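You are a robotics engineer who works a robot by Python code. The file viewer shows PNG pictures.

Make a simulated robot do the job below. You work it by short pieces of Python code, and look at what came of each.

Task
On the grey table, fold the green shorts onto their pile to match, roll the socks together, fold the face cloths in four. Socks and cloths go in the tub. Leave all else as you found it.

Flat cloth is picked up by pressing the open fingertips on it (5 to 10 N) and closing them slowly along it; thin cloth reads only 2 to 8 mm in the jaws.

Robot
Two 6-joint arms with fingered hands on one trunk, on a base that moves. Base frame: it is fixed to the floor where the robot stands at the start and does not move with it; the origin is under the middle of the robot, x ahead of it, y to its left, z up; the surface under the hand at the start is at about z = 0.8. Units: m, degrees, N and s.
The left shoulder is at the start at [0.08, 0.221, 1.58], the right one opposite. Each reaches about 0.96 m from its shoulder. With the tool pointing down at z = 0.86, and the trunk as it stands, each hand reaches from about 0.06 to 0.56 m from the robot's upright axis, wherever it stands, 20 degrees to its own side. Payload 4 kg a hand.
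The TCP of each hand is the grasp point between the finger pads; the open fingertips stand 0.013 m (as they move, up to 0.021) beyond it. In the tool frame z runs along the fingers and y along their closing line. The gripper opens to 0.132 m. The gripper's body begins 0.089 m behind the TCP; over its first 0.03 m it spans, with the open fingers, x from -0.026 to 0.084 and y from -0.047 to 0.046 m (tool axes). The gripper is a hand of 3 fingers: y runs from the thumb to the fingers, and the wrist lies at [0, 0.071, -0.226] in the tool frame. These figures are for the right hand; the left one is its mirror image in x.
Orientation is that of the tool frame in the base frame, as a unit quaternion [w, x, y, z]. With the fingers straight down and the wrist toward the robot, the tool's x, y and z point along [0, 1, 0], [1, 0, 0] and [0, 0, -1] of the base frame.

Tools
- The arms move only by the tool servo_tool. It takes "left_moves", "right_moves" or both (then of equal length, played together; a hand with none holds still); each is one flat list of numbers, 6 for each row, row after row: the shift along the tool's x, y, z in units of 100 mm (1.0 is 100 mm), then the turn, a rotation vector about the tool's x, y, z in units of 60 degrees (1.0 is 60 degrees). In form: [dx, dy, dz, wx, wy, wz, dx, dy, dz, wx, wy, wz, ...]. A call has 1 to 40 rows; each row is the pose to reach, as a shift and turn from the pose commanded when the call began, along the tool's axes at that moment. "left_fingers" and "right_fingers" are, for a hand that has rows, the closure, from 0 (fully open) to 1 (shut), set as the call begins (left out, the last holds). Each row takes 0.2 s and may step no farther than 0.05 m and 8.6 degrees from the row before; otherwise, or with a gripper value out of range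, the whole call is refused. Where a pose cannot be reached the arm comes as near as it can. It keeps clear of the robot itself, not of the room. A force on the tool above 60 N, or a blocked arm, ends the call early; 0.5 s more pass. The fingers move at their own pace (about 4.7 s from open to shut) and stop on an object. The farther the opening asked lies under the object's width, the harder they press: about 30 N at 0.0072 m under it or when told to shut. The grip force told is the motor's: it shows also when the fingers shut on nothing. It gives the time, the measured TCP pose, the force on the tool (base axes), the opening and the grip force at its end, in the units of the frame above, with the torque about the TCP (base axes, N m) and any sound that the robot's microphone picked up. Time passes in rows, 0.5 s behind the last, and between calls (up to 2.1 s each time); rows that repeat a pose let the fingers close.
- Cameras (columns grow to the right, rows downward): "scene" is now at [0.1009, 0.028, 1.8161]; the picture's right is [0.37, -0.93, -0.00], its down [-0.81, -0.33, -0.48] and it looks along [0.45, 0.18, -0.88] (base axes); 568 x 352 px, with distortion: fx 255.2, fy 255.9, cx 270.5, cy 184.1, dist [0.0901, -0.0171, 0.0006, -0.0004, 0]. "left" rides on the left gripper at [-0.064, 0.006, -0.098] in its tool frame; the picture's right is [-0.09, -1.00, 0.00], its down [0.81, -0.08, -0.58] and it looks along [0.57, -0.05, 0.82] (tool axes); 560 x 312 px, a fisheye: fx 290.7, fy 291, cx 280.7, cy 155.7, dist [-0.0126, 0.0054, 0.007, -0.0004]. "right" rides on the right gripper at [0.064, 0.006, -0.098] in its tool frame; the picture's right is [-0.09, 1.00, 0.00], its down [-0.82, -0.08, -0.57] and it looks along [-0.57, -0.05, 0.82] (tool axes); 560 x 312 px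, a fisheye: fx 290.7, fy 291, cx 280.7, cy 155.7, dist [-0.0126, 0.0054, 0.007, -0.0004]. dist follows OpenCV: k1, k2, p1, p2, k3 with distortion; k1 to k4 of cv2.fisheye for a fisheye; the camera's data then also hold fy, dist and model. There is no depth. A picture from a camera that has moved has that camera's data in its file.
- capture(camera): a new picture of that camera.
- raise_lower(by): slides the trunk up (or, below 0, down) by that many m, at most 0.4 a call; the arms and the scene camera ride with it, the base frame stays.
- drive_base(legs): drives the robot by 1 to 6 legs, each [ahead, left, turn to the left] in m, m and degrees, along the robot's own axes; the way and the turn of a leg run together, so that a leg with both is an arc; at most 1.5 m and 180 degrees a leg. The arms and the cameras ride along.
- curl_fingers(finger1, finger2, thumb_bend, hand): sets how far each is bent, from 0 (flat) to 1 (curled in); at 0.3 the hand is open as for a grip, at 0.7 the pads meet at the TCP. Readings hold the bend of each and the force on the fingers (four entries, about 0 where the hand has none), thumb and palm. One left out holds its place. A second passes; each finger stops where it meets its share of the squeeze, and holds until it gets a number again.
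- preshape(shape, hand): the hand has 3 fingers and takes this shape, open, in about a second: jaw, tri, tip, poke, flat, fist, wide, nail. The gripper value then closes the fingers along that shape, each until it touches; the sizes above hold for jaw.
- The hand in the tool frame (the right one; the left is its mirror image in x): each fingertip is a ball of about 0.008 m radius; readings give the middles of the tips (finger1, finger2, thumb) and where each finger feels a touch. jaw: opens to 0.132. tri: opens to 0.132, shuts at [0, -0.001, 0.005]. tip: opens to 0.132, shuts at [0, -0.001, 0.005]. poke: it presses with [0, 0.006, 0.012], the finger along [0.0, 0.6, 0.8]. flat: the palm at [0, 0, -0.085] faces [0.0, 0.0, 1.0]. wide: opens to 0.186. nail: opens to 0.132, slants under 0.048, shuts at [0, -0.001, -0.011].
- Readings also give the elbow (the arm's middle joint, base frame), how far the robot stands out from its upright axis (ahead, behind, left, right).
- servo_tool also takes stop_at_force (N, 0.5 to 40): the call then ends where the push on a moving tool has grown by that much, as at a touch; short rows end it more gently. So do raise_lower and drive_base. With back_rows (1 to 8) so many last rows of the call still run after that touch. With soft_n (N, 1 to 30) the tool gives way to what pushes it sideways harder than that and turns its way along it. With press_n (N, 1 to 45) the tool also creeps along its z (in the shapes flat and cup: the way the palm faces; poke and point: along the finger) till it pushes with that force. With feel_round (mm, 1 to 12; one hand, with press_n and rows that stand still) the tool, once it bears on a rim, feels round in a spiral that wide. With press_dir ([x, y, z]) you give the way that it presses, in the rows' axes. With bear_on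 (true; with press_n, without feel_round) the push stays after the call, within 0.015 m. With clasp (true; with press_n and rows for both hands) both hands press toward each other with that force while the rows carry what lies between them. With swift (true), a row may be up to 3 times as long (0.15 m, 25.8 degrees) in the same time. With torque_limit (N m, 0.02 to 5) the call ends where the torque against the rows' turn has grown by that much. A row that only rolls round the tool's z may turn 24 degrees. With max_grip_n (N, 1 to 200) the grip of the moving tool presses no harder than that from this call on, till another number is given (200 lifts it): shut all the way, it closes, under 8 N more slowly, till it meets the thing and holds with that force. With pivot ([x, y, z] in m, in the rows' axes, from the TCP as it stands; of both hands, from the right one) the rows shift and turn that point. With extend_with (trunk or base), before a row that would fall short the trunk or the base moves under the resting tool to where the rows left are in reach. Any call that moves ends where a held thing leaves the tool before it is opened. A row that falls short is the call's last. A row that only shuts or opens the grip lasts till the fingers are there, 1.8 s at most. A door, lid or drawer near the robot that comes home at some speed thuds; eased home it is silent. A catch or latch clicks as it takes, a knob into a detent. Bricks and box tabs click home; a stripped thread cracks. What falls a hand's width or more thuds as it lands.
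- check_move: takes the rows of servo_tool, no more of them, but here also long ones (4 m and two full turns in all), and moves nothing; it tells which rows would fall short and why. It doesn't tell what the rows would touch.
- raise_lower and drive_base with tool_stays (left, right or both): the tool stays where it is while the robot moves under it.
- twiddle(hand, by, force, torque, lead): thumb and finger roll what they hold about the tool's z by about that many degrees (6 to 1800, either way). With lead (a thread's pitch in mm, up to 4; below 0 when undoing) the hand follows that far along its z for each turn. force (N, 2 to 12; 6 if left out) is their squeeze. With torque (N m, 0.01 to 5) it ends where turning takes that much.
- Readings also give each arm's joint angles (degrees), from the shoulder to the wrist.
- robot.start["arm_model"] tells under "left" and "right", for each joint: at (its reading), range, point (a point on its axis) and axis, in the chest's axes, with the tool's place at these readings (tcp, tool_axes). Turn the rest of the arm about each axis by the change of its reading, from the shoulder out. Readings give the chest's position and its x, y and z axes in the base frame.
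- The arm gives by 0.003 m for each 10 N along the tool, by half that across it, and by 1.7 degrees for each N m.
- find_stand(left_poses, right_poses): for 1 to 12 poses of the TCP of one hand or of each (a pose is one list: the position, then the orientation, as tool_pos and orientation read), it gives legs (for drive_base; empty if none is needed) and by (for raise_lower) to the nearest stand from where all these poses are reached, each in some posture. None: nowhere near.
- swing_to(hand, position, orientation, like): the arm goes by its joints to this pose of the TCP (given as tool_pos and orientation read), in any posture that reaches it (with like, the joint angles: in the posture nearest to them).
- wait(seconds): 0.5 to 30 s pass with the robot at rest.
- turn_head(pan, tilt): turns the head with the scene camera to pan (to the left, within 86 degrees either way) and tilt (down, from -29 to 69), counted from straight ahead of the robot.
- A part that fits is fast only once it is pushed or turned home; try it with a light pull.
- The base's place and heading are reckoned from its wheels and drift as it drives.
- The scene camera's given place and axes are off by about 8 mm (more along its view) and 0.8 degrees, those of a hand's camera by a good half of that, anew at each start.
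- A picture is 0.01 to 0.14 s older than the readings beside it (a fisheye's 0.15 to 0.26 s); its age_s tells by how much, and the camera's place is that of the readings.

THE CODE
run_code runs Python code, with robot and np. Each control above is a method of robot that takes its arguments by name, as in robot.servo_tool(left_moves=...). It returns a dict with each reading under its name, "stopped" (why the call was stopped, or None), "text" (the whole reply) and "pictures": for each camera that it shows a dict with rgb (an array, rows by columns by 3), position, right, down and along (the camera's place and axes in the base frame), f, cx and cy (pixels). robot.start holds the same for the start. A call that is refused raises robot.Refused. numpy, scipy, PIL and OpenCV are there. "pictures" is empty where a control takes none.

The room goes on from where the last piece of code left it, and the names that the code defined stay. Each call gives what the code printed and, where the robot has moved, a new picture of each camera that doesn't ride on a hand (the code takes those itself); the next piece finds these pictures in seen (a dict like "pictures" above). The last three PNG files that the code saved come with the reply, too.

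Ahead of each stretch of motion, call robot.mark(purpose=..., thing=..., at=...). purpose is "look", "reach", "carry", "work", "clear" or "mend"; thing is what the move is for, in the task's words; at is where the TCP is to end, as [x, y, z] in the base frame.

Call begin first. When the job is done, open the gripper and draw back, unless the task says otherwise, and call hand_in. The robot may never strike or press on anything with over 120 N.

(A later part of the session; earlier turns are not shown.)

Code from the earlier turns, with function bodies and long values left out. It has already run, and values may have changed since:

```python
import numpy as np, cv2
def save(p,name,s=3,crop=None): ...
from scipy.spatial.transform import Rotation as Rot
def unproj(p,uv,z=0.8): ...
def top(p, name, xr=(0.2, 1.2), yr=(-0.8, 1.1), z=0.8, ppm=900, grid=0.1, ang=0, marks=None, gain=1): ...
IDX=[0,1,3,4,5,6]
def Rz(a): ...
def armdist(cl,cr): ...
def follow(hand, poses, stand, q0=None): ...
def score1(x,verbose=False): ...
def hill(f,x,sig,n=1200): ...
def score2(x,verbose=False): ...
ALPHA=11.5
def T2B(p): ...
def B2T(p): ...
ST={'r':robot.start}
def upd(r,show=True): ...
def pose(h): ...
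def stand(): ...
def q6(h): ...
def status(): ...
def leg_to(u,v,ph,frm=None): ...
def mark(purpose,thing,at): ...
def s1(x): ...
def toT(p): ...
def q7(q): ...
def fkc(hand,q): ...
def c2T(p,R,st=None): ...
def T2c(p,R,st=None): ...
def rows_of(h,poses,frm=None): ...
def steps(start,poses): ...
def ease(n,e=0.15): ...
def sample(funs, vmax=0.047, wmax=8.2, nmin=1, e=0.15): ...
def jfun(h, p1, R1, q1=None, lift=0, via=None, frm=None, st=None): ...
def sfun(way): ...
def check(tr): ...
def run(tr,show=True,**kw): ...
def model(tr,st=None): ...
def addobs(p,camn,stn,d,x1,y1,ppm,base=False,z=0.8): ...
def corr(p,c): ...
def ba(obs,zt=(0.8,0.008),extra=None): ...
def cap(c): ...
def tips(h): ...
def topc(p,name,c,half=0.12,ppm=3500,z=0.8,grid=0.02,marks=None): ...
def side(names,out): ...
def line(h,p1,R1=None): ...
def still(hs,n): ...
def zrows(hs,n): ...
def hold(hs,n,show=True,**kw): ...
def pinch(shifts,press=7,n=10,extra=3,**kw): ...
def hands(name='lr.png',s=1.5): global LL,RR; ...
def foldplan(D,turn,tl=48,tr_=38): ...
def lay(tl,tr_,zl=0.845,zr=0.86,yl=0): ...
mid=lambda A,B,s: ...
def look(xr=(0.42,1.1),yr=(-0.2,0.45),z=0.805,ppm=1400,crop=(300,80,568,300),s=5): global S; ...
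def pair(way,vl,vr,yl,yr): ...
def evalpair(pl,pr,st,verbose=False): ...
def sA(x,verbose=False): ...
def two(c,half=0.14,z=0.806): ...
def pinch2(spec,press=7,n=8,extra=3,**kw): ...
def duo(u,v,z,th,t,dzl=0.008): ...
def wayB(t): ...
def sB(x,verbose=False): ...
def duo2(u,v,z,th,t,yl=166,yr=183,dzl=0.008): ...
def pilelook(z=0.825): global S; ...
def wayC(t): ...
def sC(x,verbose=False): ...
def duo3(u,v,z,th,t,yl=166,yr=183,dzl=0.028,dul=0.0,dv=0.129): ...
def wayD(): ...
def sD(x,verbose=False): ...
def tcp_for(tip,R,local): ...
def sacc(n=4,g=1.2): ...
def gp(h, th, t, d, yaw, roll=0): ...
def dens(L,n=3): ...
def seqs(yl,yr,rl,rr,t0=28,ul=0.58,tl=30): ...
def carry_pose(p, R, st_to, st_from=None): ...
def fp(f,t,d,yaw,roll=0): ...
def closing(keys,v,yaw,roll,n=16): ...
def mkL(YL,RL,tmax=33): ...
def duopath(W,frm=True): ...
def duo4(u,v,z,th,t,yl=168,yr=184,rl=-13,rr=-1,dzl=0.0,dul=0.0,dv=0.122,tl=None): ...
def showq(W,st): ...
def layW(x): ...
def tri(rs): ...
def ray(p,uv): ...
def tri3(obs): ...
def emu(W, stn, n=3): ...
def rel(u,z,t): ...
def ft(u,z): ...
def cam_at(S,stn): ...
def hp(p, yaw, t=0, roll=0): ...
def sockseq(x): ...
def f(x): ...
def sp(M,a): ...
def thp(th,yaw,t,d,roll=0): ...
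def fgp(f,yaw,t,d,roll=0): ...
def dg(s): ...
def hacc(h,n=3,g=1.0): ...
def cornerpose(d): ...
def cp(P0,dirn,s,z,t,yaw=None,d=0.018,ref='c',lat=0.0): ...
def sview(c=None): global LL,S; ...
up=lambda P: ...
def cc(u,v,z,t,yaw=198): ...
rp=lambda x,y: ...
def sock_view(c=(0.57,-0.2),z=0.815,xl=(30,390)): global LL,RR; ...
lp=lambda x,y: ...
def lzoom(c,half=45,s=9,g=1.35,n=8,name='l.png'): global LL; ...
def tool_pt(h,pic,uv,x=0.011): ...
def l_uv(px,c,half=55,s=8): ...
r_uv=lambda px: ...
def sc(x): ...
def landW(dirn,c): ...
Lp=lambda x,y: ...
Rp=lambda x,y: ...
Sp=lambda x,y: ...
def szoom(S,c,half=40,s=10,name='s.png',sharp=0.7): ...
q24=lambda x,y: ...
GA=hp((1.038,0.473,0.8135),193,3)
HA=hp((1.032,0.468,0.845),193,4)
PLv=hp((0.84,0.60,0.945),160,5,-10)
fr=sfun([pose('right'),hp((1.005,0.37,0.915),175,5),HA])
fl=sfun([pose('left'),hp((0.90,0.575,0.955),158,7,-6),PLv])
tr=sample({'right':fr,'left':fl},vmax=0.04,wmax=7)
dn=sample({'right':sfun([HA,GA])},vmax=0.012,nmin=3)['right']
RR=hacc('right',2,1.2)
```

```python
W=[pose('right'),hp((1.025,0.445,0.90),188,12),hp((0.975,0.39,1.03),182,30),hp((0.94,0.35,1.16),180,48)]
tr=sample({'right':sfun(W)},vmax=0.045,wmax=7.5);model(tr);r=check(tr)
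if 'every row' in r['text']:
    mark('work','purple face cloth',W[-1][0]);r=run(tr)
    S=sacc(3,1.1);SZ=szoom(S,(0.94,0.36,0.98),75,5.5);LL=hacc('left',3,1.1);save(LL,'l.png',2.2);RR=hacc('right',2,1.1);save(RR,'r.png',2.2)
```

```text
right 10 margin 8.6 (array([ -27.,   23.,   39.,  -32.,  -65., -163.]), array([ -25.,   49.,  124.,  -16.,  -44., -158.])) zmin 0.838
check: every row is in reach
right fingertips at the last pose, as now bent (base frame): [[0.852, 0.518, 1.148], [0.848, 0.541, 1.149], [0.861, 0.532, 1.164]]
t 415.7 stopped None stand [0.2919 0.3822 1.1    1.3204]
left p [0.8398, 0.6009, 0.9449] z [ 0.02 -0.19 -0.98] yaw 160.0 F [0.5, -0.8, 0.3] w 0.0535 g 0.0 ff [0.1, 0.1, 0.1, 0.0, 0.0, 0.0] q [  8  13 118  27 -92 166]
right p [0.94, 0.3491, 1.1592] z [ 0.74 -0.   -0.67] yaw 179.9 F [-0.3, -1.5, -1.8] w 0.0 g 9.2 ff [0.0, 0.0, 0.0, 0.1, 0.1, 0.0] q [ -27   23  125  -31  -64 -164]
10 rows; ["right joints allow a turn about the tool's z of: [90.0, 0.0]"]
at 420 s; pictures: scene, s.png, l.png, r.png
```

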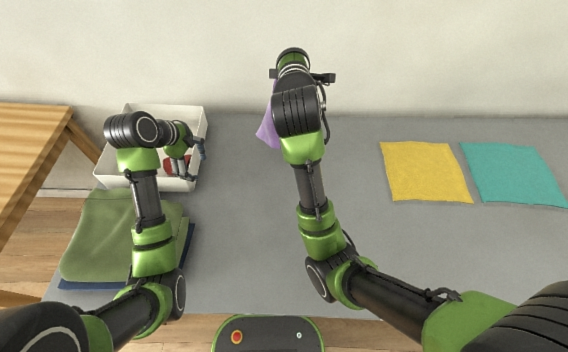

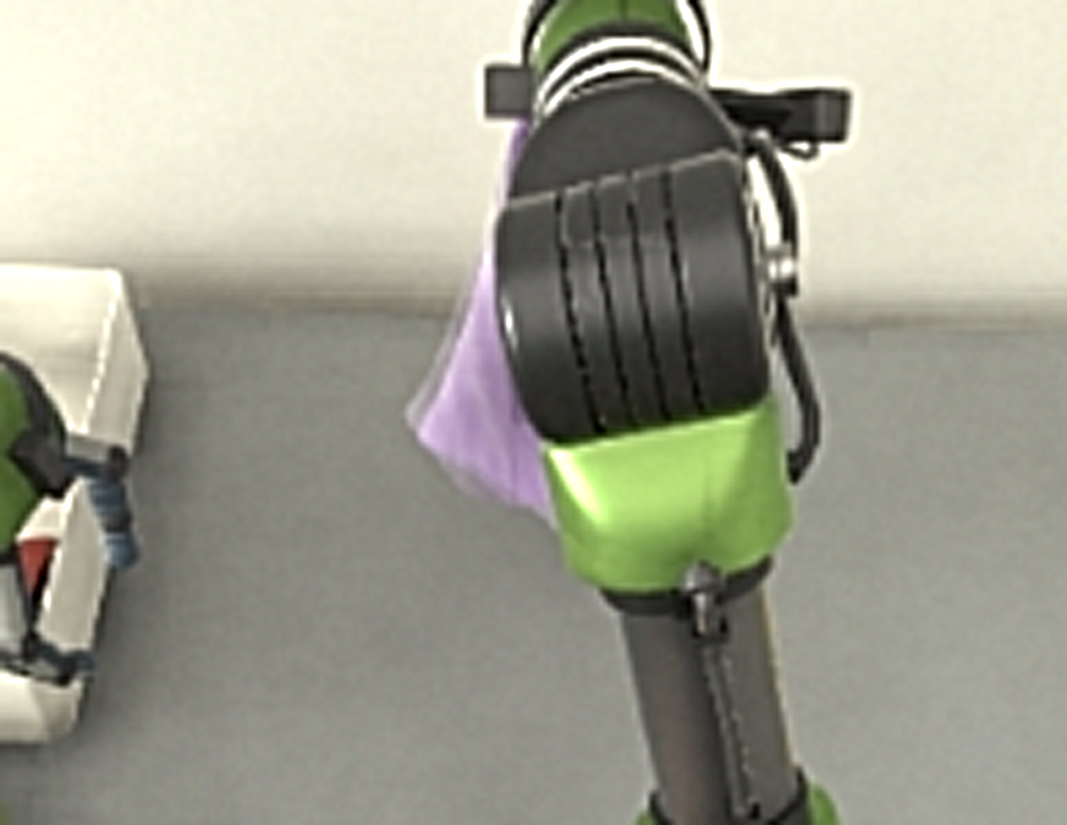

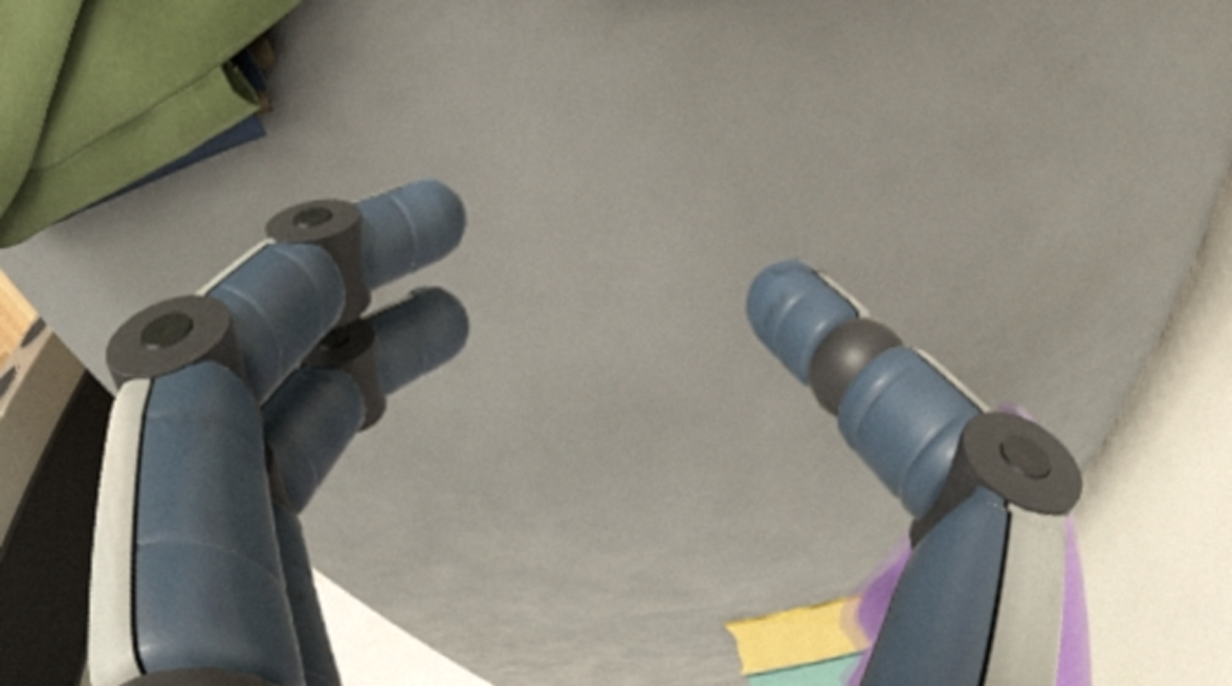

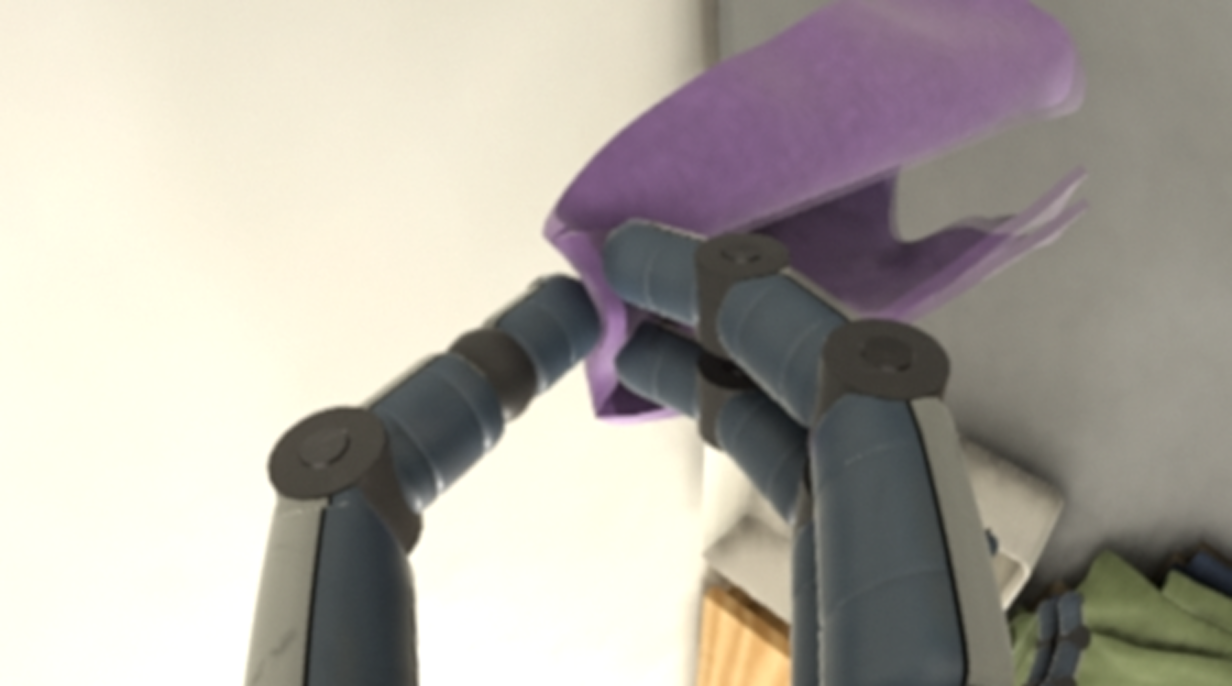

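```python
S=cap('scene');SZ=szoom(S,(0.93,0.39,0.93),40,10);LL=cap('left');save(LL,'l.png',5,(330,140,560,312));RR=cap('right');save(RR,'r.png',4,(230,0,560,200))
```

```text
at 423 s; pictures: s.png, l.png, r.png
```

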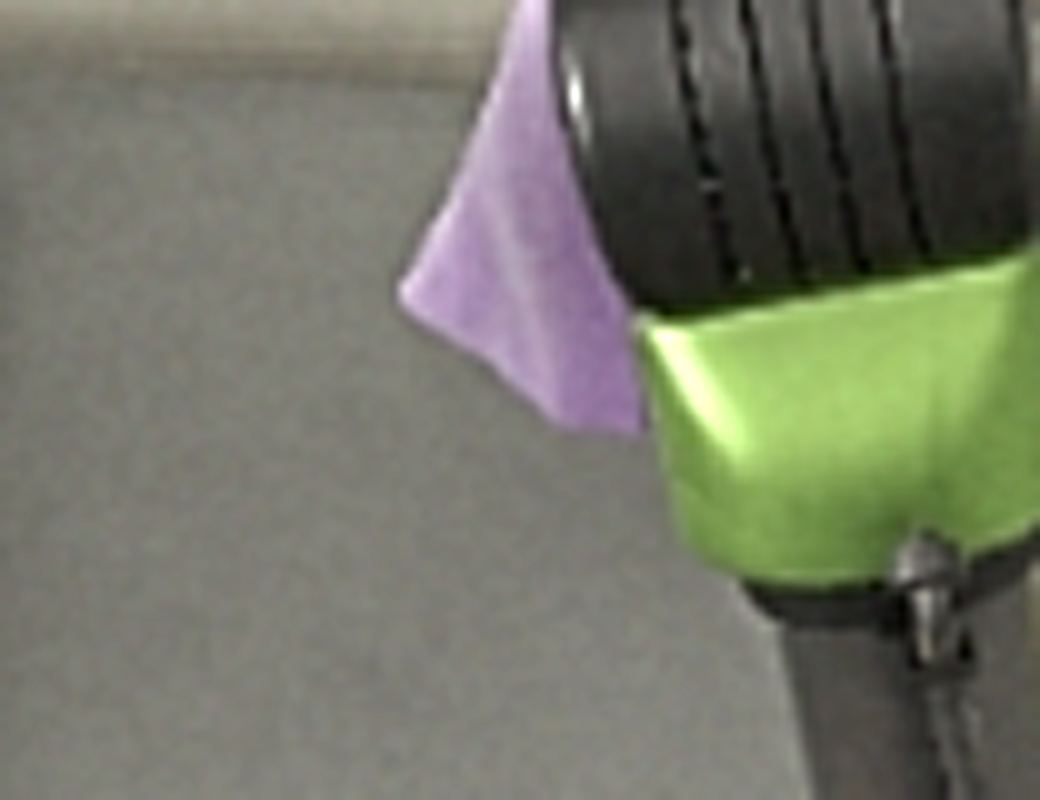

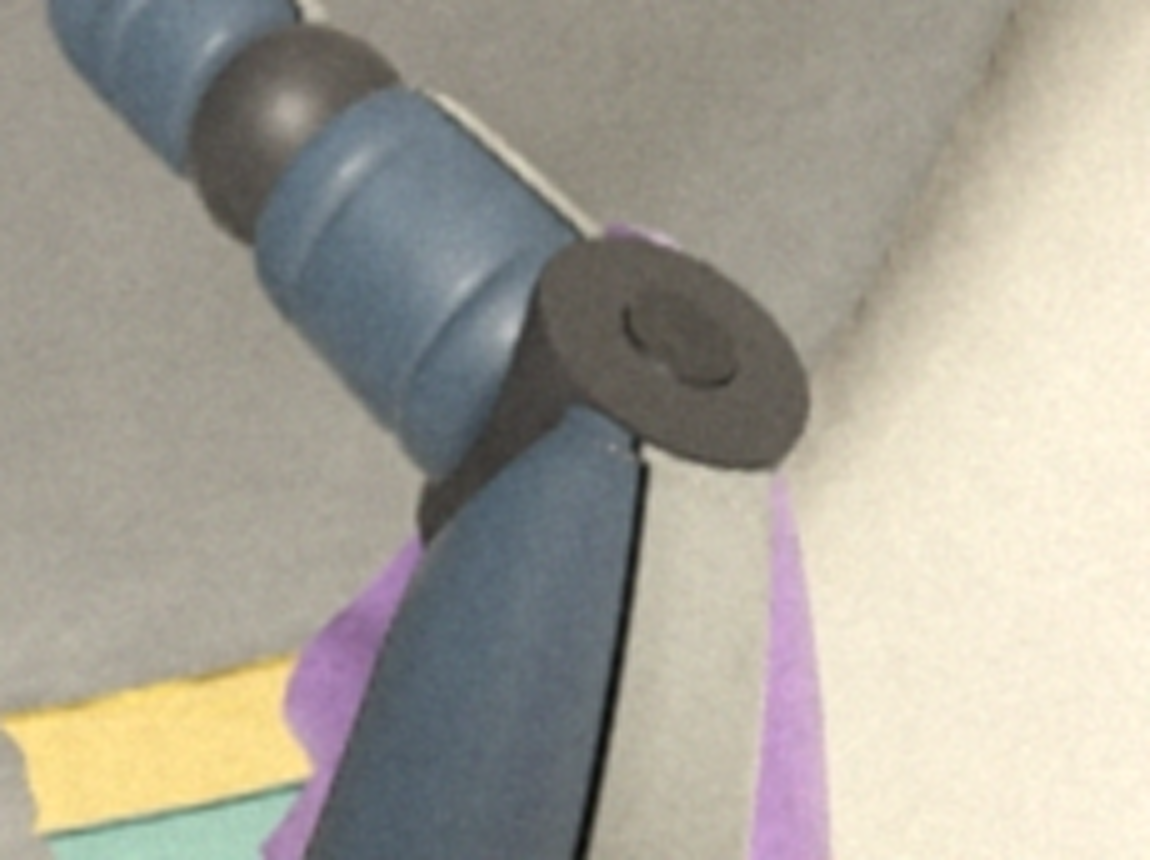

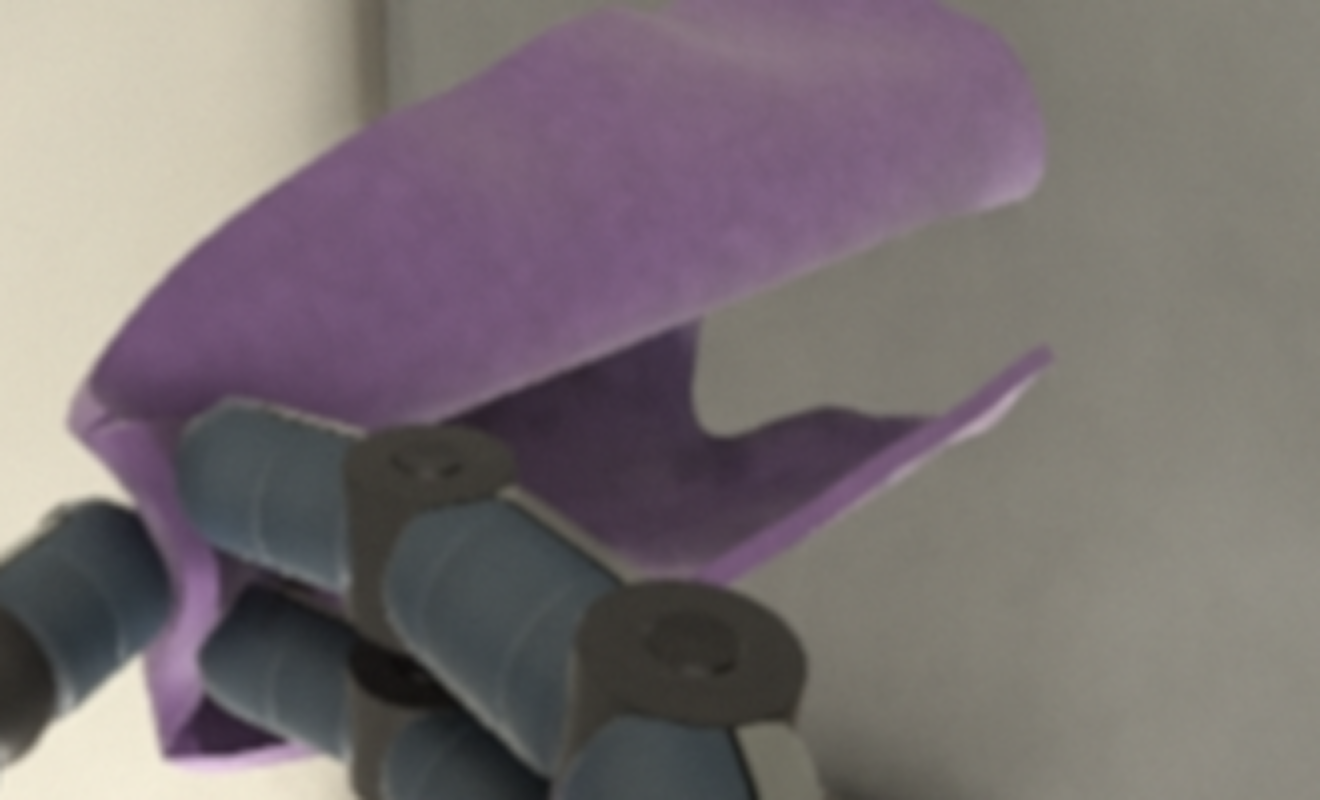

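```python
r4=lambda x,y:[[230+(x+0.5)/4-0.5,(y+0.5)/4-0.5]];l5=lambda x,y:[[330+(x+0.5)/5-0.5,140+(y+0.5)/5-0.5]]
for nm,sp_ in dict(a=(640,435),b=(400,295),c=(555,428)).items(): print(nm,tri3([(RR,r4(1050,350)),(S,SZ(*sp_))]))
print('L',tri3([(RR,r4(1050,350)),(LL,l5(262,850))]),tri3([(RR,r4(1050,350)),(LL,l5(285,710))]))
print('fold pt',tri3([(RR,r4(720,437)),(S,SZ(400,295))]),tri3([(RR,r4(940,420)),(S,SZ(555,428))]))
print('B bulge',tri3([(RR,r4(1040,150)),(LL,l5(285,710))]))
A_=tips('right').mean(0);o=np.array(RR['position']);d=ray(RR,r4(1050,350))[0]
for L_ in(0.22,0.235,0.25):
    b=d@(o-A_);c=(o-A_)@(o-A_)-L_**2;print(L_,(o+d*(-b+np.sqrt(b*b-c))).round(3))
```

```text
a (array([0.8865, 0.3597, 0.9707]), [0.0014, 0.0014])
b (array([0.8965, 0.393 , 0.9937]), [0.0388, 0.0388])
c (array([0.8926, 0.3748, 0.9573]), [0.01, 0.01])
L (array([0.8857, 0.3612, 0.9698]), [0.0015, 0.0015]) (array([0.8923, 0.3701, 0.9421]), [0.0023, 0.0023])
fold pt (array([0.9827, 0.4331, 0.9219]), [0.001, 0.001]) (array([0.9087, 0.3875, 0.9512]), [0.0056, 0.0056])
B bulge (array([0.9013, 0.3266, 0.9301]), [0.0011, 0.0011])
0.22 [0.89  0.37  0.942]
0.235 [0.892 0.375 0.926]
0.25 [0.893 0.379 0.911]
at 423 s; pictures: none, as the robot has not moved
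```

```python
W=[pose('right'),hp((0.865,0.355,1.15),168,45),hp((0.855,0.35,1.105),162,45),hp((0.925,0.315,1.02),160,45),hp((1.0,0.28,0.94),158,45),hp((1.075,0.245,0.875),157,42)]
tr=sample({'right':sfun(W)},vmax=0.032,wmax=7.5);model({'right':tr['right'],'left':[pose('left')]*len(tr['right'])});r=check(tr)
if 'every row' in r['text']:
    mark('work','purple face cloth',W[-1][0]);r=run(tr)
    S=sacc(3,1.1);top(S,'a.png',xr=(0.66,1.2),yr=(0.06,0.66),ppm=1500,grid=0.02,z=0.805);LL=hacc('left',2,1.1);save(LL,'l.png',2.2);RR=hacc('right',2,1.1);save(RR,'r.png',2.2)
```

```text
right 16 margin 9.6 (array([ -40.,   13.,   70.,  -72.,  -76., -162.]), array([ -16.,   26.,  129.,  -35.,  -43., -107.])) zmin 0.875
left 16 margin 7.1 (array([  8.,  14., 117.,  27., -92., 165.]), array([  8.,  14., 117.,  27., -92., 165.])) zmin 0.945
armdist 0.151
check: every row is in reach
right fingertips at the last pose, as now bent (base frame): [[1.001, 0.443, 0.867], [1.006, 0.467, 0.866], [1.016, 0.453, 0.878]]
t 427.7 stopped None stand [0.2919 0.3822 1.1    1.3204]
left p [0.8396, 0.6009, 0.945] z [ 0.02 -0.19 -0.98] yaw 160.0 F [0.5, -0.8, 0.5] w 0.0535 g 0.1 ff [0.0, 0.1, 0.0, 0.1, 0.0, 0.1] q [  8  13 118  27 -92 166]
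right p [1.0758, 0.246, 0.8753] z [ 0.62 -0.26 -0.74] yaw 157.4 F [-0.2, -1.1, -1.2] w 0.0 g 9.8 ff [0.1, 0.0, 0.0, 0.1, 0.0, 0.0] q [ -16   25   72  -71  -42 -109]
16 rows; ["right joints allow a turn about the tool's z of: [310.0, -30.0]"]
at 428 s; pictures: scene, a.png, l.png, r.png
```

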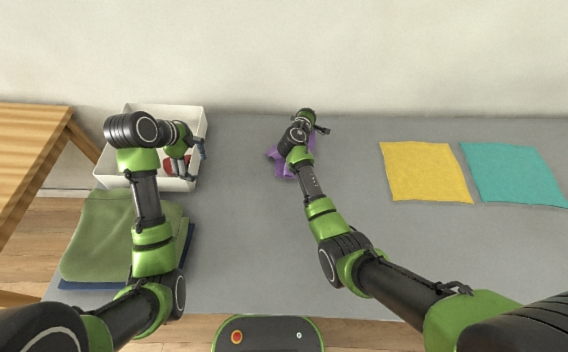

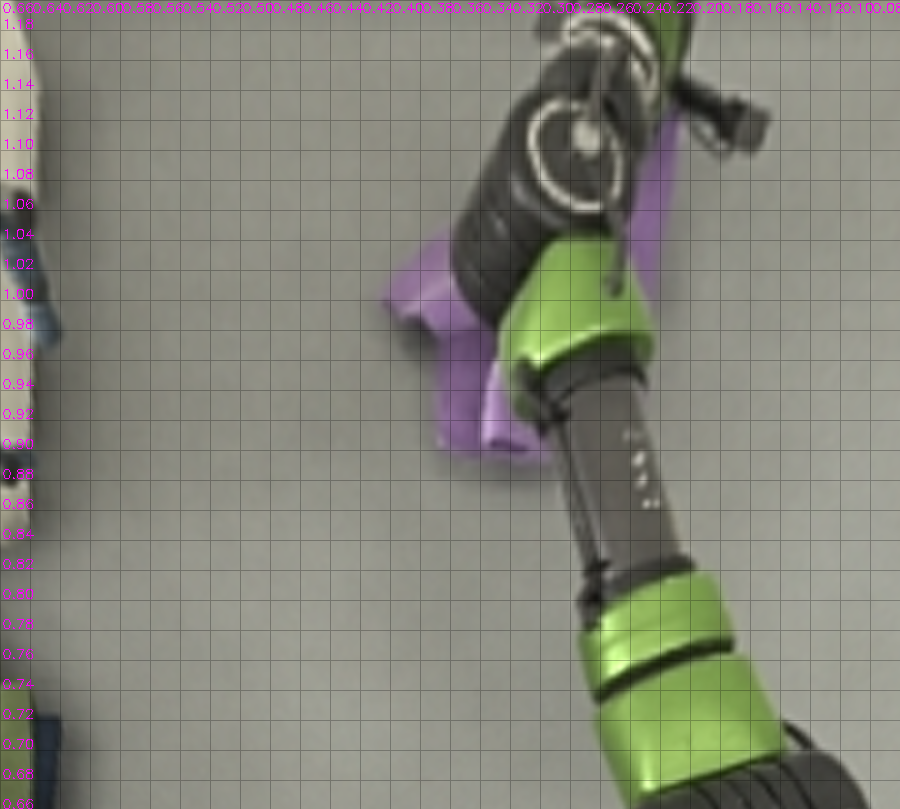

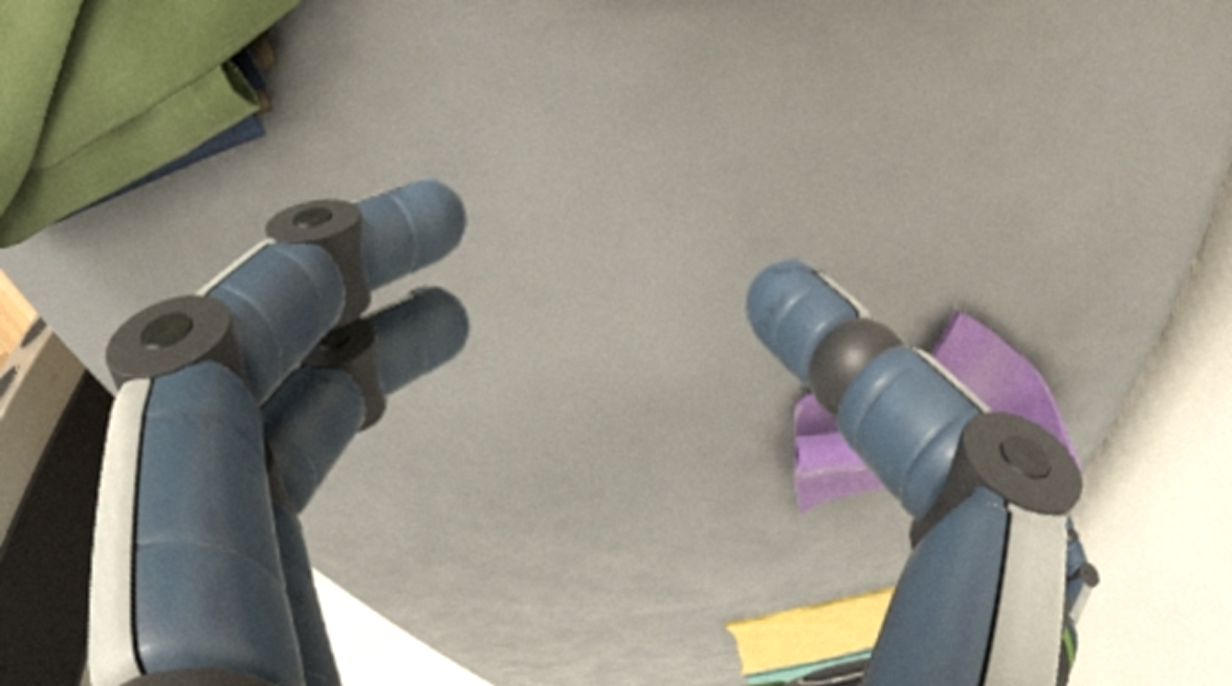

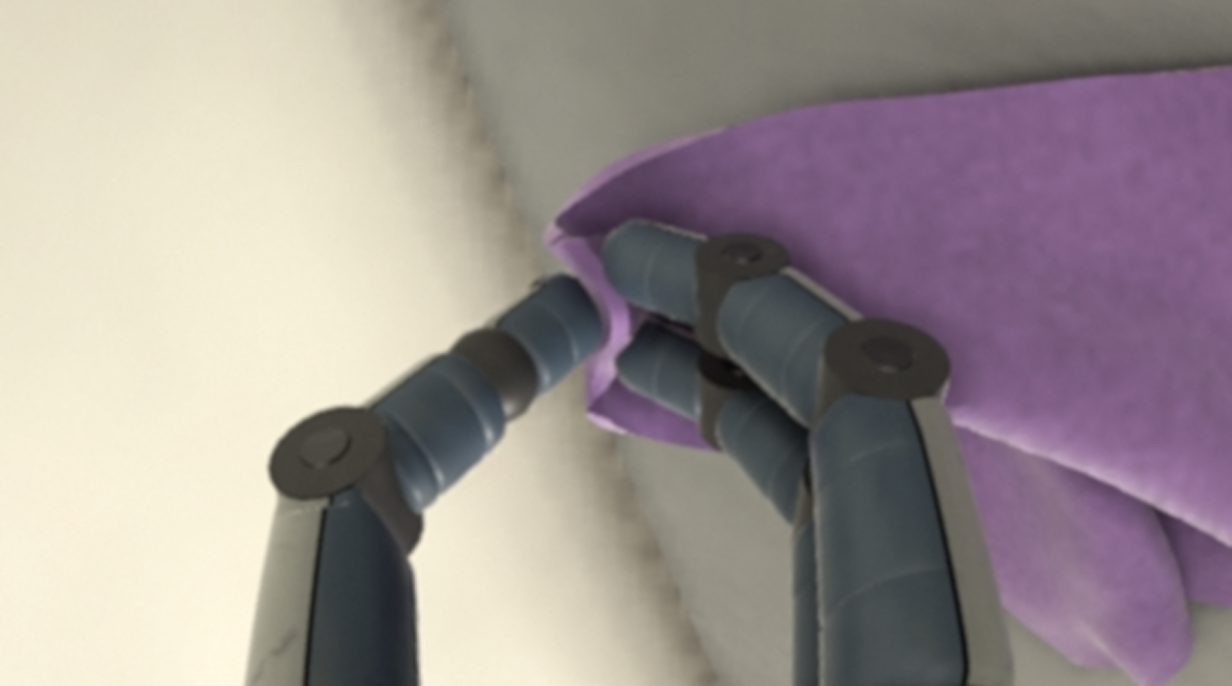

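```python
q22=lambda x,y:[[(x+0.5)/2.2-0.5,(y+0.5)/2.2-0.5]]
print('C',unproj(LL,q22(958,312),0.803).round(4),unproj(LL,q22(1040,378),0.803).round(4),unproj(LL,q22(932,352),0.805).round(4))
HL=hp((0.995,0.425,0.875),208,0,-4)
PRn=hp((1.075,0.24,0.875),178,30,14)
fl=jfun('left',*HL,q1=[-5,40,60,0,-60,-140],lift=0.04);print(fl.qe.round())
fr=line('right',*PRn)
fr2=lambda s:fr(min(1,s*1.6))
tr=sample({'left':fl,'right':fr2},vmax=0.045,wmax=22);model(tr)
print(np.array([p for p,_ in tr['left']]).round(3)[::2])
r=robot.check_move(**{h+'_moves':rows_of(h,P_) for h,P_ in tr.items()});print(r['text'][:400])
```

```text
C [[0.9991 0.4092 0.803 ]] [[1.0816 0.3178 0.803 ]] [[0.9843 0.3821 0.805 ]]
[ -20.   37.   69.  -27.  -76. -131.]
left 17 margin 15.9 (array([ -20.,   15.,   69.,  -27.,  -92., -131.]), array([  7.,  37., 116.,  26., -76., 156.])) zmin 0.875
right 17 margin -6.6 (array([ -16.,   23.,   71.,  -69.,  -41., -179.]), array([  -2.,   25.,   79.,   11.,  -29., -110.])) zmin 0.875
armdist 0.117
[[0.852 0.613 0.943]
 [0.912 0.653 0.957]
 [0.986 0.656 0.994]
 [1.048 0.612 1.028]
 [1.081 0.535 1.034]
 [1.078 0.458 1.003]
 [1.048 0.411 0.949]
 [1.012 0.408 0.896]
 [0.995 0.425 0.875]]
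left hand would fall short: row 10, 11, 12, 13, 14, 15, 16, 17 (row 10: joint 6 at its end (1 is at the shoulder); short by 0.021 m and 163.0 degrees; another posture of the arm reaches the last pose; with extend_with the robot looks for a place from which the rows are in reach)
right hand would fall short: row 10, 11, 12, 13, 14, 15, 16, 17 (row 10: joint 6 at its end (1 is at the shoulder); shor
at 428 s; pictures: scene
```

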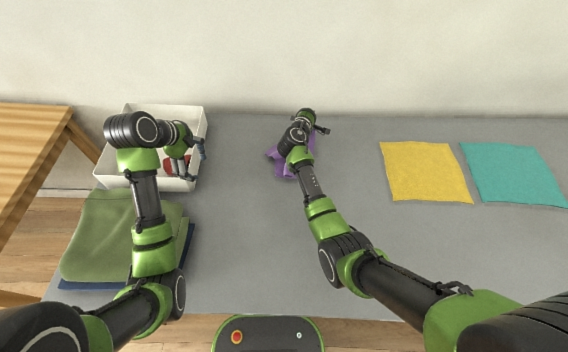

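```python
def rows_of(h,poses,frm=None):
    p0,R0_=pose(h) if frm is None else frm;o=[];prev=np.zeros(3)
    for p,R in poses:
        w=Rot.from_matrix(R0_.T@R).as_rotvec();n=np.linalg.norm(w)
        if n>1e-6:
            w=min([w,w*(1-2*np.pi/n),w*(1+2*np.pi/n)],key=lambda a:np.linalg.norm(a-prev))
        prev=w
        o+=list(R0_.T@(np.asarray(p)-p0)/0.1)+list(np.degrees(w)/60)
    return [float(x) for x in o]
pL0=pose('left')[0];pL1=np.array([0.985,0.385,0.895])
def fl(s):
    a=min(1,s*1.15)
    return hp(pL0+(pL1-pL0)*s**1.5+[0,0,0.02*np.sin(np.pi*s)],160+(-160-160)*s,5*(1-a),-10*(1-min(1,s*3)))
PRn=hp((1.035,0.125,0.872),163,35,5)
fr=line('right',*PRn);fr2=lambda s:fr(min(1,s*1.4))
tr=sample({'left':fl,'right':fr2},vmax=0.045,wmax=23);model(tr)
r=robot.check_move(**{h+'_moves':rows_of(h,P_) for h,P_ in tr.items()});print(r['text'][:500])
rw=np.array(rows_of('left',tr['left'])).reshape(-1,6);print((np.linalg.norm(np.diff(rw[:,3:],axis=0),axis=1)*60).round(1))
```

```text
left 16 margin -39.5 (array([ -25.,   16.,   64.,  -43., -154., -138.]), array([  9.,  45., 115.,  54., -77., 157.])) zmin 0.895
right 16 margin 20.8 (array([ -16.,   16.,   71.,  -70.,  -42., -151.]), array([   1.,   25.,   88.,  -24.,  -32., -109.])) zmin 0.872
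armdist 0.126
left hand would fall short: row 4, 5, 6, 7, 8, 9, 10, 11, 12, 13, 14, 15, 16 (row 4: joint 5 at its end (1 is at the shoulder); short by 0.007 m and 15.0 degrees; another posture of the arm reaches the last pose; with extend_with the robot looks for a place from which the rows are in reach)
left fingertips at the last pose, as now bent (base frame): [[0.854, 0.566, 0.89], [0.866, 0.546, 0.89], [0.92, 0.592, 0.892]]
right fingertips at the last pose, as now bent (base frame): [[0.986, 0.317, 0.86
[18.9 21.8 21.8 21.8 21.8 21.9 21.9 21.9 21.9 22.  22.3 22.9 24.8 26.6 19.6]
at 428 s; pictures: scene
```

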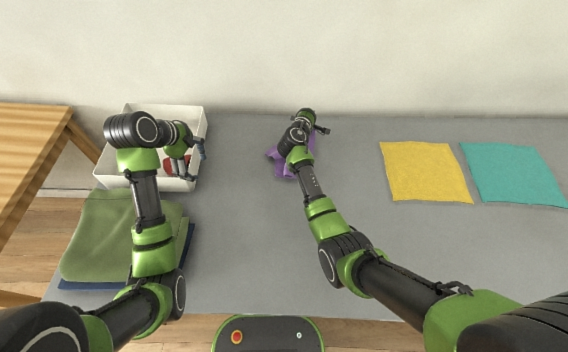

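```python
HL=hp(pL1,200,0,0)
fl=jfun('left',*HL,q1=[-15,40,60,-20,-70,-140],lift=0.0);print(fl.qe.round())
tr=sample({'left':fl,'right':fr2},vmax=0.045,wmax=22);model(tr)
print(np.array([np.r_[p,R[:,2]] for p,R in tr['left']]).round(3)[::2])
r=robot.check_move(**{h+'_moves':rows_of(h,P_) for h,P_ in tr.items()});print(r['text'][:500])
rw=np.array(rows_of('left',tr['left'])).reshape(-1,6);print((np.linalg.norm(np.diff(rw[:,3:],axis=0),axis=1)*60).round(1))
```

```text
[ -25.   40.   68.  -27.  -77. -138.]
left 17 margin 16.4 (array([ -25.,   15.,   68.,  -27.,  -92., -138.]), array([  7.,  40., 115.,  26., -77., 156.])) zmin 0.895
right 17 margin 20.8 (array([ -16.,   16.,   71.,  -70.,  -42., -151.]), array([   1.,   25.,   88.,  -24.,  -32., -109.])) zmin 0.872
armdist 0.126
[[ 0.852  0.613  0.94   0.055 -0.078 -0.995]
 [ 0.916  0.648  0.941  0.292  0.312 -0.904]
 [ 0.992  0.642  0.969  0.632  0.458 -0.625]
 [ 1.054  0.587  0.998  0.894  0.266 -0.361]
 [ 1.082  0.504  1.003  0.955 -0.111 -0.275]
 [ 1.074  0.42   0.979  0.784 -0.462 -0.414]
 [ 1.038  0.371  0.936  0.45  -0.554 -0.7  ]
 [ 1.     0.368  0.902  0.124 -0.299 -0.946]
 [ 0.985  0.385  0.895  0.    -0.    -1.   ]]
every row is in reach
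left fingertips at the last pose, as now bent (base frame): [[0.854, 0.566, 0.89], [0.866, 0.546, 0.89], [0.92, 0.592, 0.892]]
right fingertips at the last pose, as now bent (base frame): [[0.986, 0.317, 0.863], [0.988, 0.341, 0.864], [1.0, 0.328, 0.873]]
[18.2 21.8 21.8 21.8 21.8 21.2 20.8 20.9 21.7 23.1 24.5 27.8 35.3 52.7 72.9 57.1]
at 428 s; pictures: scene
```

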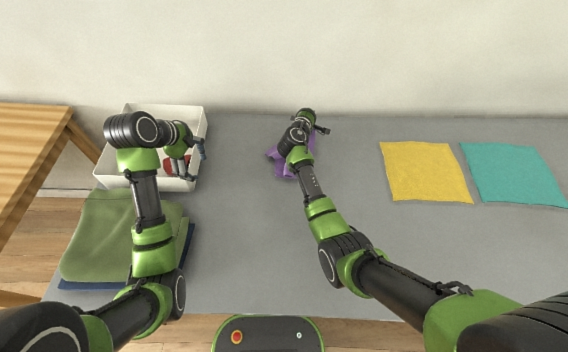

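```python
def quatT(R):
    q=Rot.from_matrix(Rz(ALPHA)@R).as_quat();return [float(q[3]),float(q[0]),float(q[1]),float(q[2])]
HS=hp((0.965,0.475,0.965),205,5,0)
f=jfun('left',*HS,q1=[-15,40,60,-20,-70,-140])
pts=np.array([[0,0,0.013],[0,0.04,0.01],[0,-0.04,0.01],[-0.084,0.03,-0.089],[-0.084,-0.03,-0.089],[0.026,0.046,-0.089],[0.026,-0.047,-0.089]])
print('min z',min((p+pts@R.T)[:,2].min() for p,R in map(f,np.linspace(0,1,40))).round(3),'max u',max((p+pts@R.T)[:,0].max() for p,R in map(f,np.linspace(0,1,40))).round(3),f.qe.round())
like=list(ST['r']['left_joint angles'])
for i,k in enumerate(IDX): like[k]=float(f.qe[i])
print(like)
mark('reach','purple face cloth',(1.0,0.37,0.82))
r=upd(robot.swing_to(hand='left',position=[float(x) for x in T2B(HS[0])],orientation=quatT(HS[1]),like=like))
tr=sample({'left':line('left',*HL),'right':line('right',*PRn)},vmax=0.028,wmax=7);model(tr);r=check(tr)
if 'every row' in r['text'] and q6('left')[5]<0:
    r=run(tr,left_fingers=0.8,max_grip_n=10)
    LL=hacc('left',2,1.1);save(LL,'l.png',2.2);topc(LL,'a.png',(1.0,0.32),half=0.14,ppm=3000,marks=tips('left'),z=0.803,grid=0.02)
```

```text
min z 0.928 max u 1.07 [ -19.   34.   90.  -29.  -87. -145.]
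[-18.81858660890987, 33.50974284828174, 0.0, 89.55544274430123, -28.703524619158472, -87.15914012882827, -145.3047204729054]
t 434.2 stopped None stand [0.2919 0.3822 1.1    1.3204]
left p [0.9651, 0.4743, 0.9643] z [ 0.08  0.04 -1.  ] yaw -155.0 F [1.1, -1.9, 0.7] w 0.0535 g 0.1 ff [0.1, 0.0, 0.0, 0.1, 0.0, 0.0] q [ -19   33   91  -29  -88 -145]
right p [1.0758, 0.2449, 0.875] z [ 0.62 -0.26 -0.74] yaw 157.4 F [0.3, -1.0, -1.1] w 0.0 g 10.1 ff [0.0, 0.1, 0.1, 0.1, 0.1, 0.0] q [ -16   25   72  -71  -42 -109]
left 5 margin 28.0 (array([ -25.,   34.,   68.,  -28.,  -86., -144.]), array([ -20.,   40.,   86.,  -27.,  -77., -138.])) zmin 0.895
right 5 margin 20.8 (array([ -14.,   16.,   74.,  -65.,  -39., -151.]), array([   1.,   23.,   88.,  -24.,  -32., -114.])) zmin 0.872
armdist 0.086
check: every row is in reach
left fingertips at the last pose, as now bent (base frame): [[0.853, 0.567, 0.891], [0.866, 0.546, 0.891], [0.919, 0.593, 0.892]]
right fingertips at the last pose, as now bent (base frame): [[0.985, 0.318, 0.863], [0.987, 0.342, 0.864], [1.0, 0.328, 0.874]]
t 436.5 stopped None stand [0.2919 0.3822 1.1    1.3204]
left p [0.9853, 0.3859, 0.8959] z [ 0. -0. -1.] yaw -160.1 F [1.2, -1.5, 0.7] w 0.0281 g 0.0 ff [0.0, 0.0, 0.1, 0.0, 0.0, 0.0] q [ -25   39   70  -27  -78 -138]
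right p [1.0346, 0.125, 0.8727] z [ 0.57 -0.08 -0.81] yaw 163.0 F [0.2, -0.7, -1.4] w 0.0 g 10.2 ff [0.1, 0.1, 0.0, 0.1, 0.0, 0.0] q [   2   15   90  -23  -32 -152]
5 rows; ["left joints allow a turn about the tool's z of: [30.0, -80.0]", "right joints allow a turn about the tool's z of: [340.0, -10.0]"]
at 437 s; pictures: scene, l.png, a.png
```

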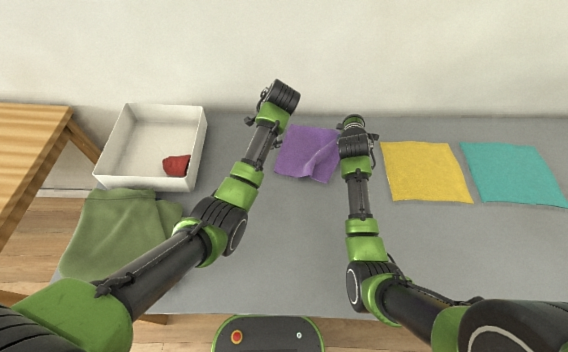

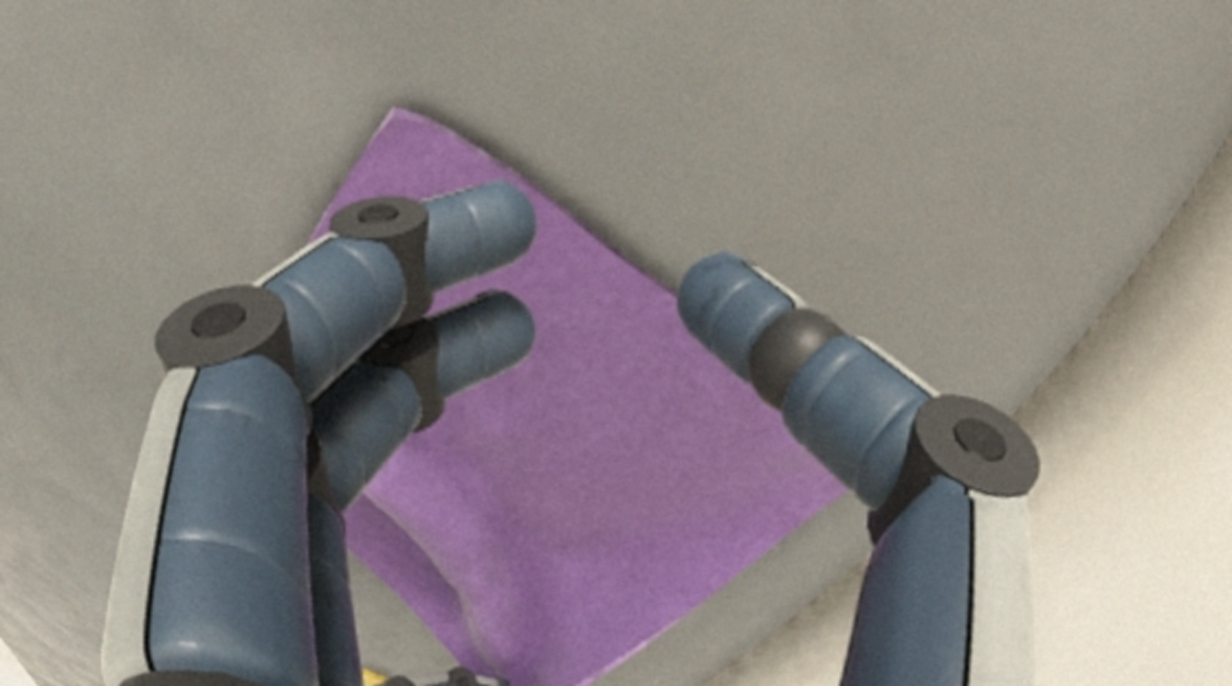

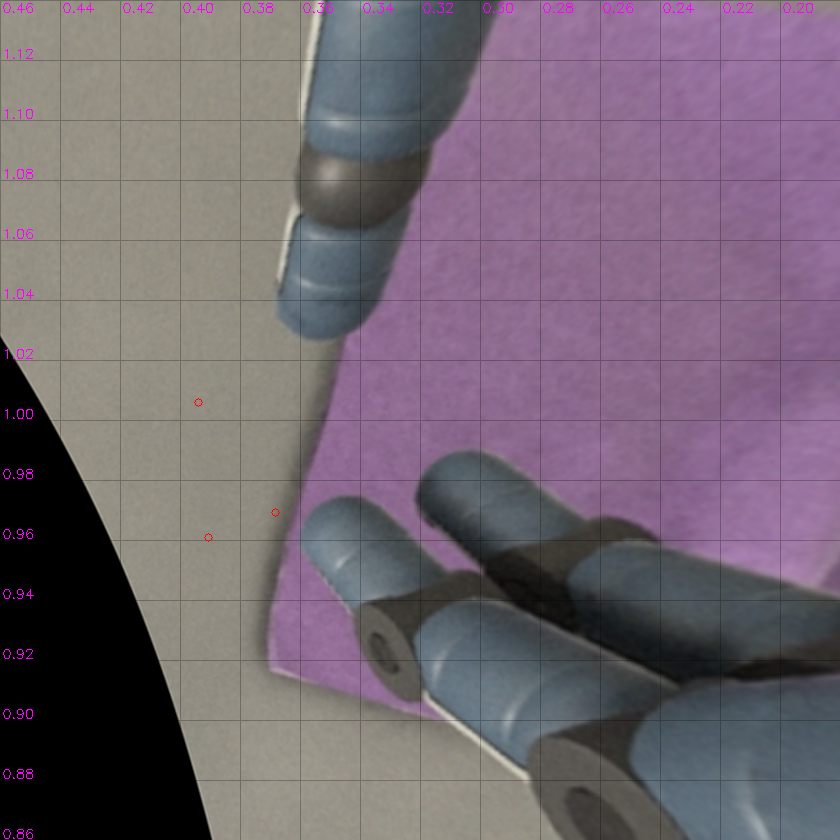

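```python
S=sacc(6,1.1);top(S,'a.png',xr=(0.78,1.22),yr=(0.0,0.46),ppm=2000,grid=0.02,z=0.805,marks=np.r_[tips('right'),tips('left')]);RR=hacc('right',2,1.1);save(RR,'r.png',2.2);SZ=szoom(S,(1.0,0.24,0.81),42,10)
```

```text
at 437 s; pictures: a.png, r.png, s.png
```

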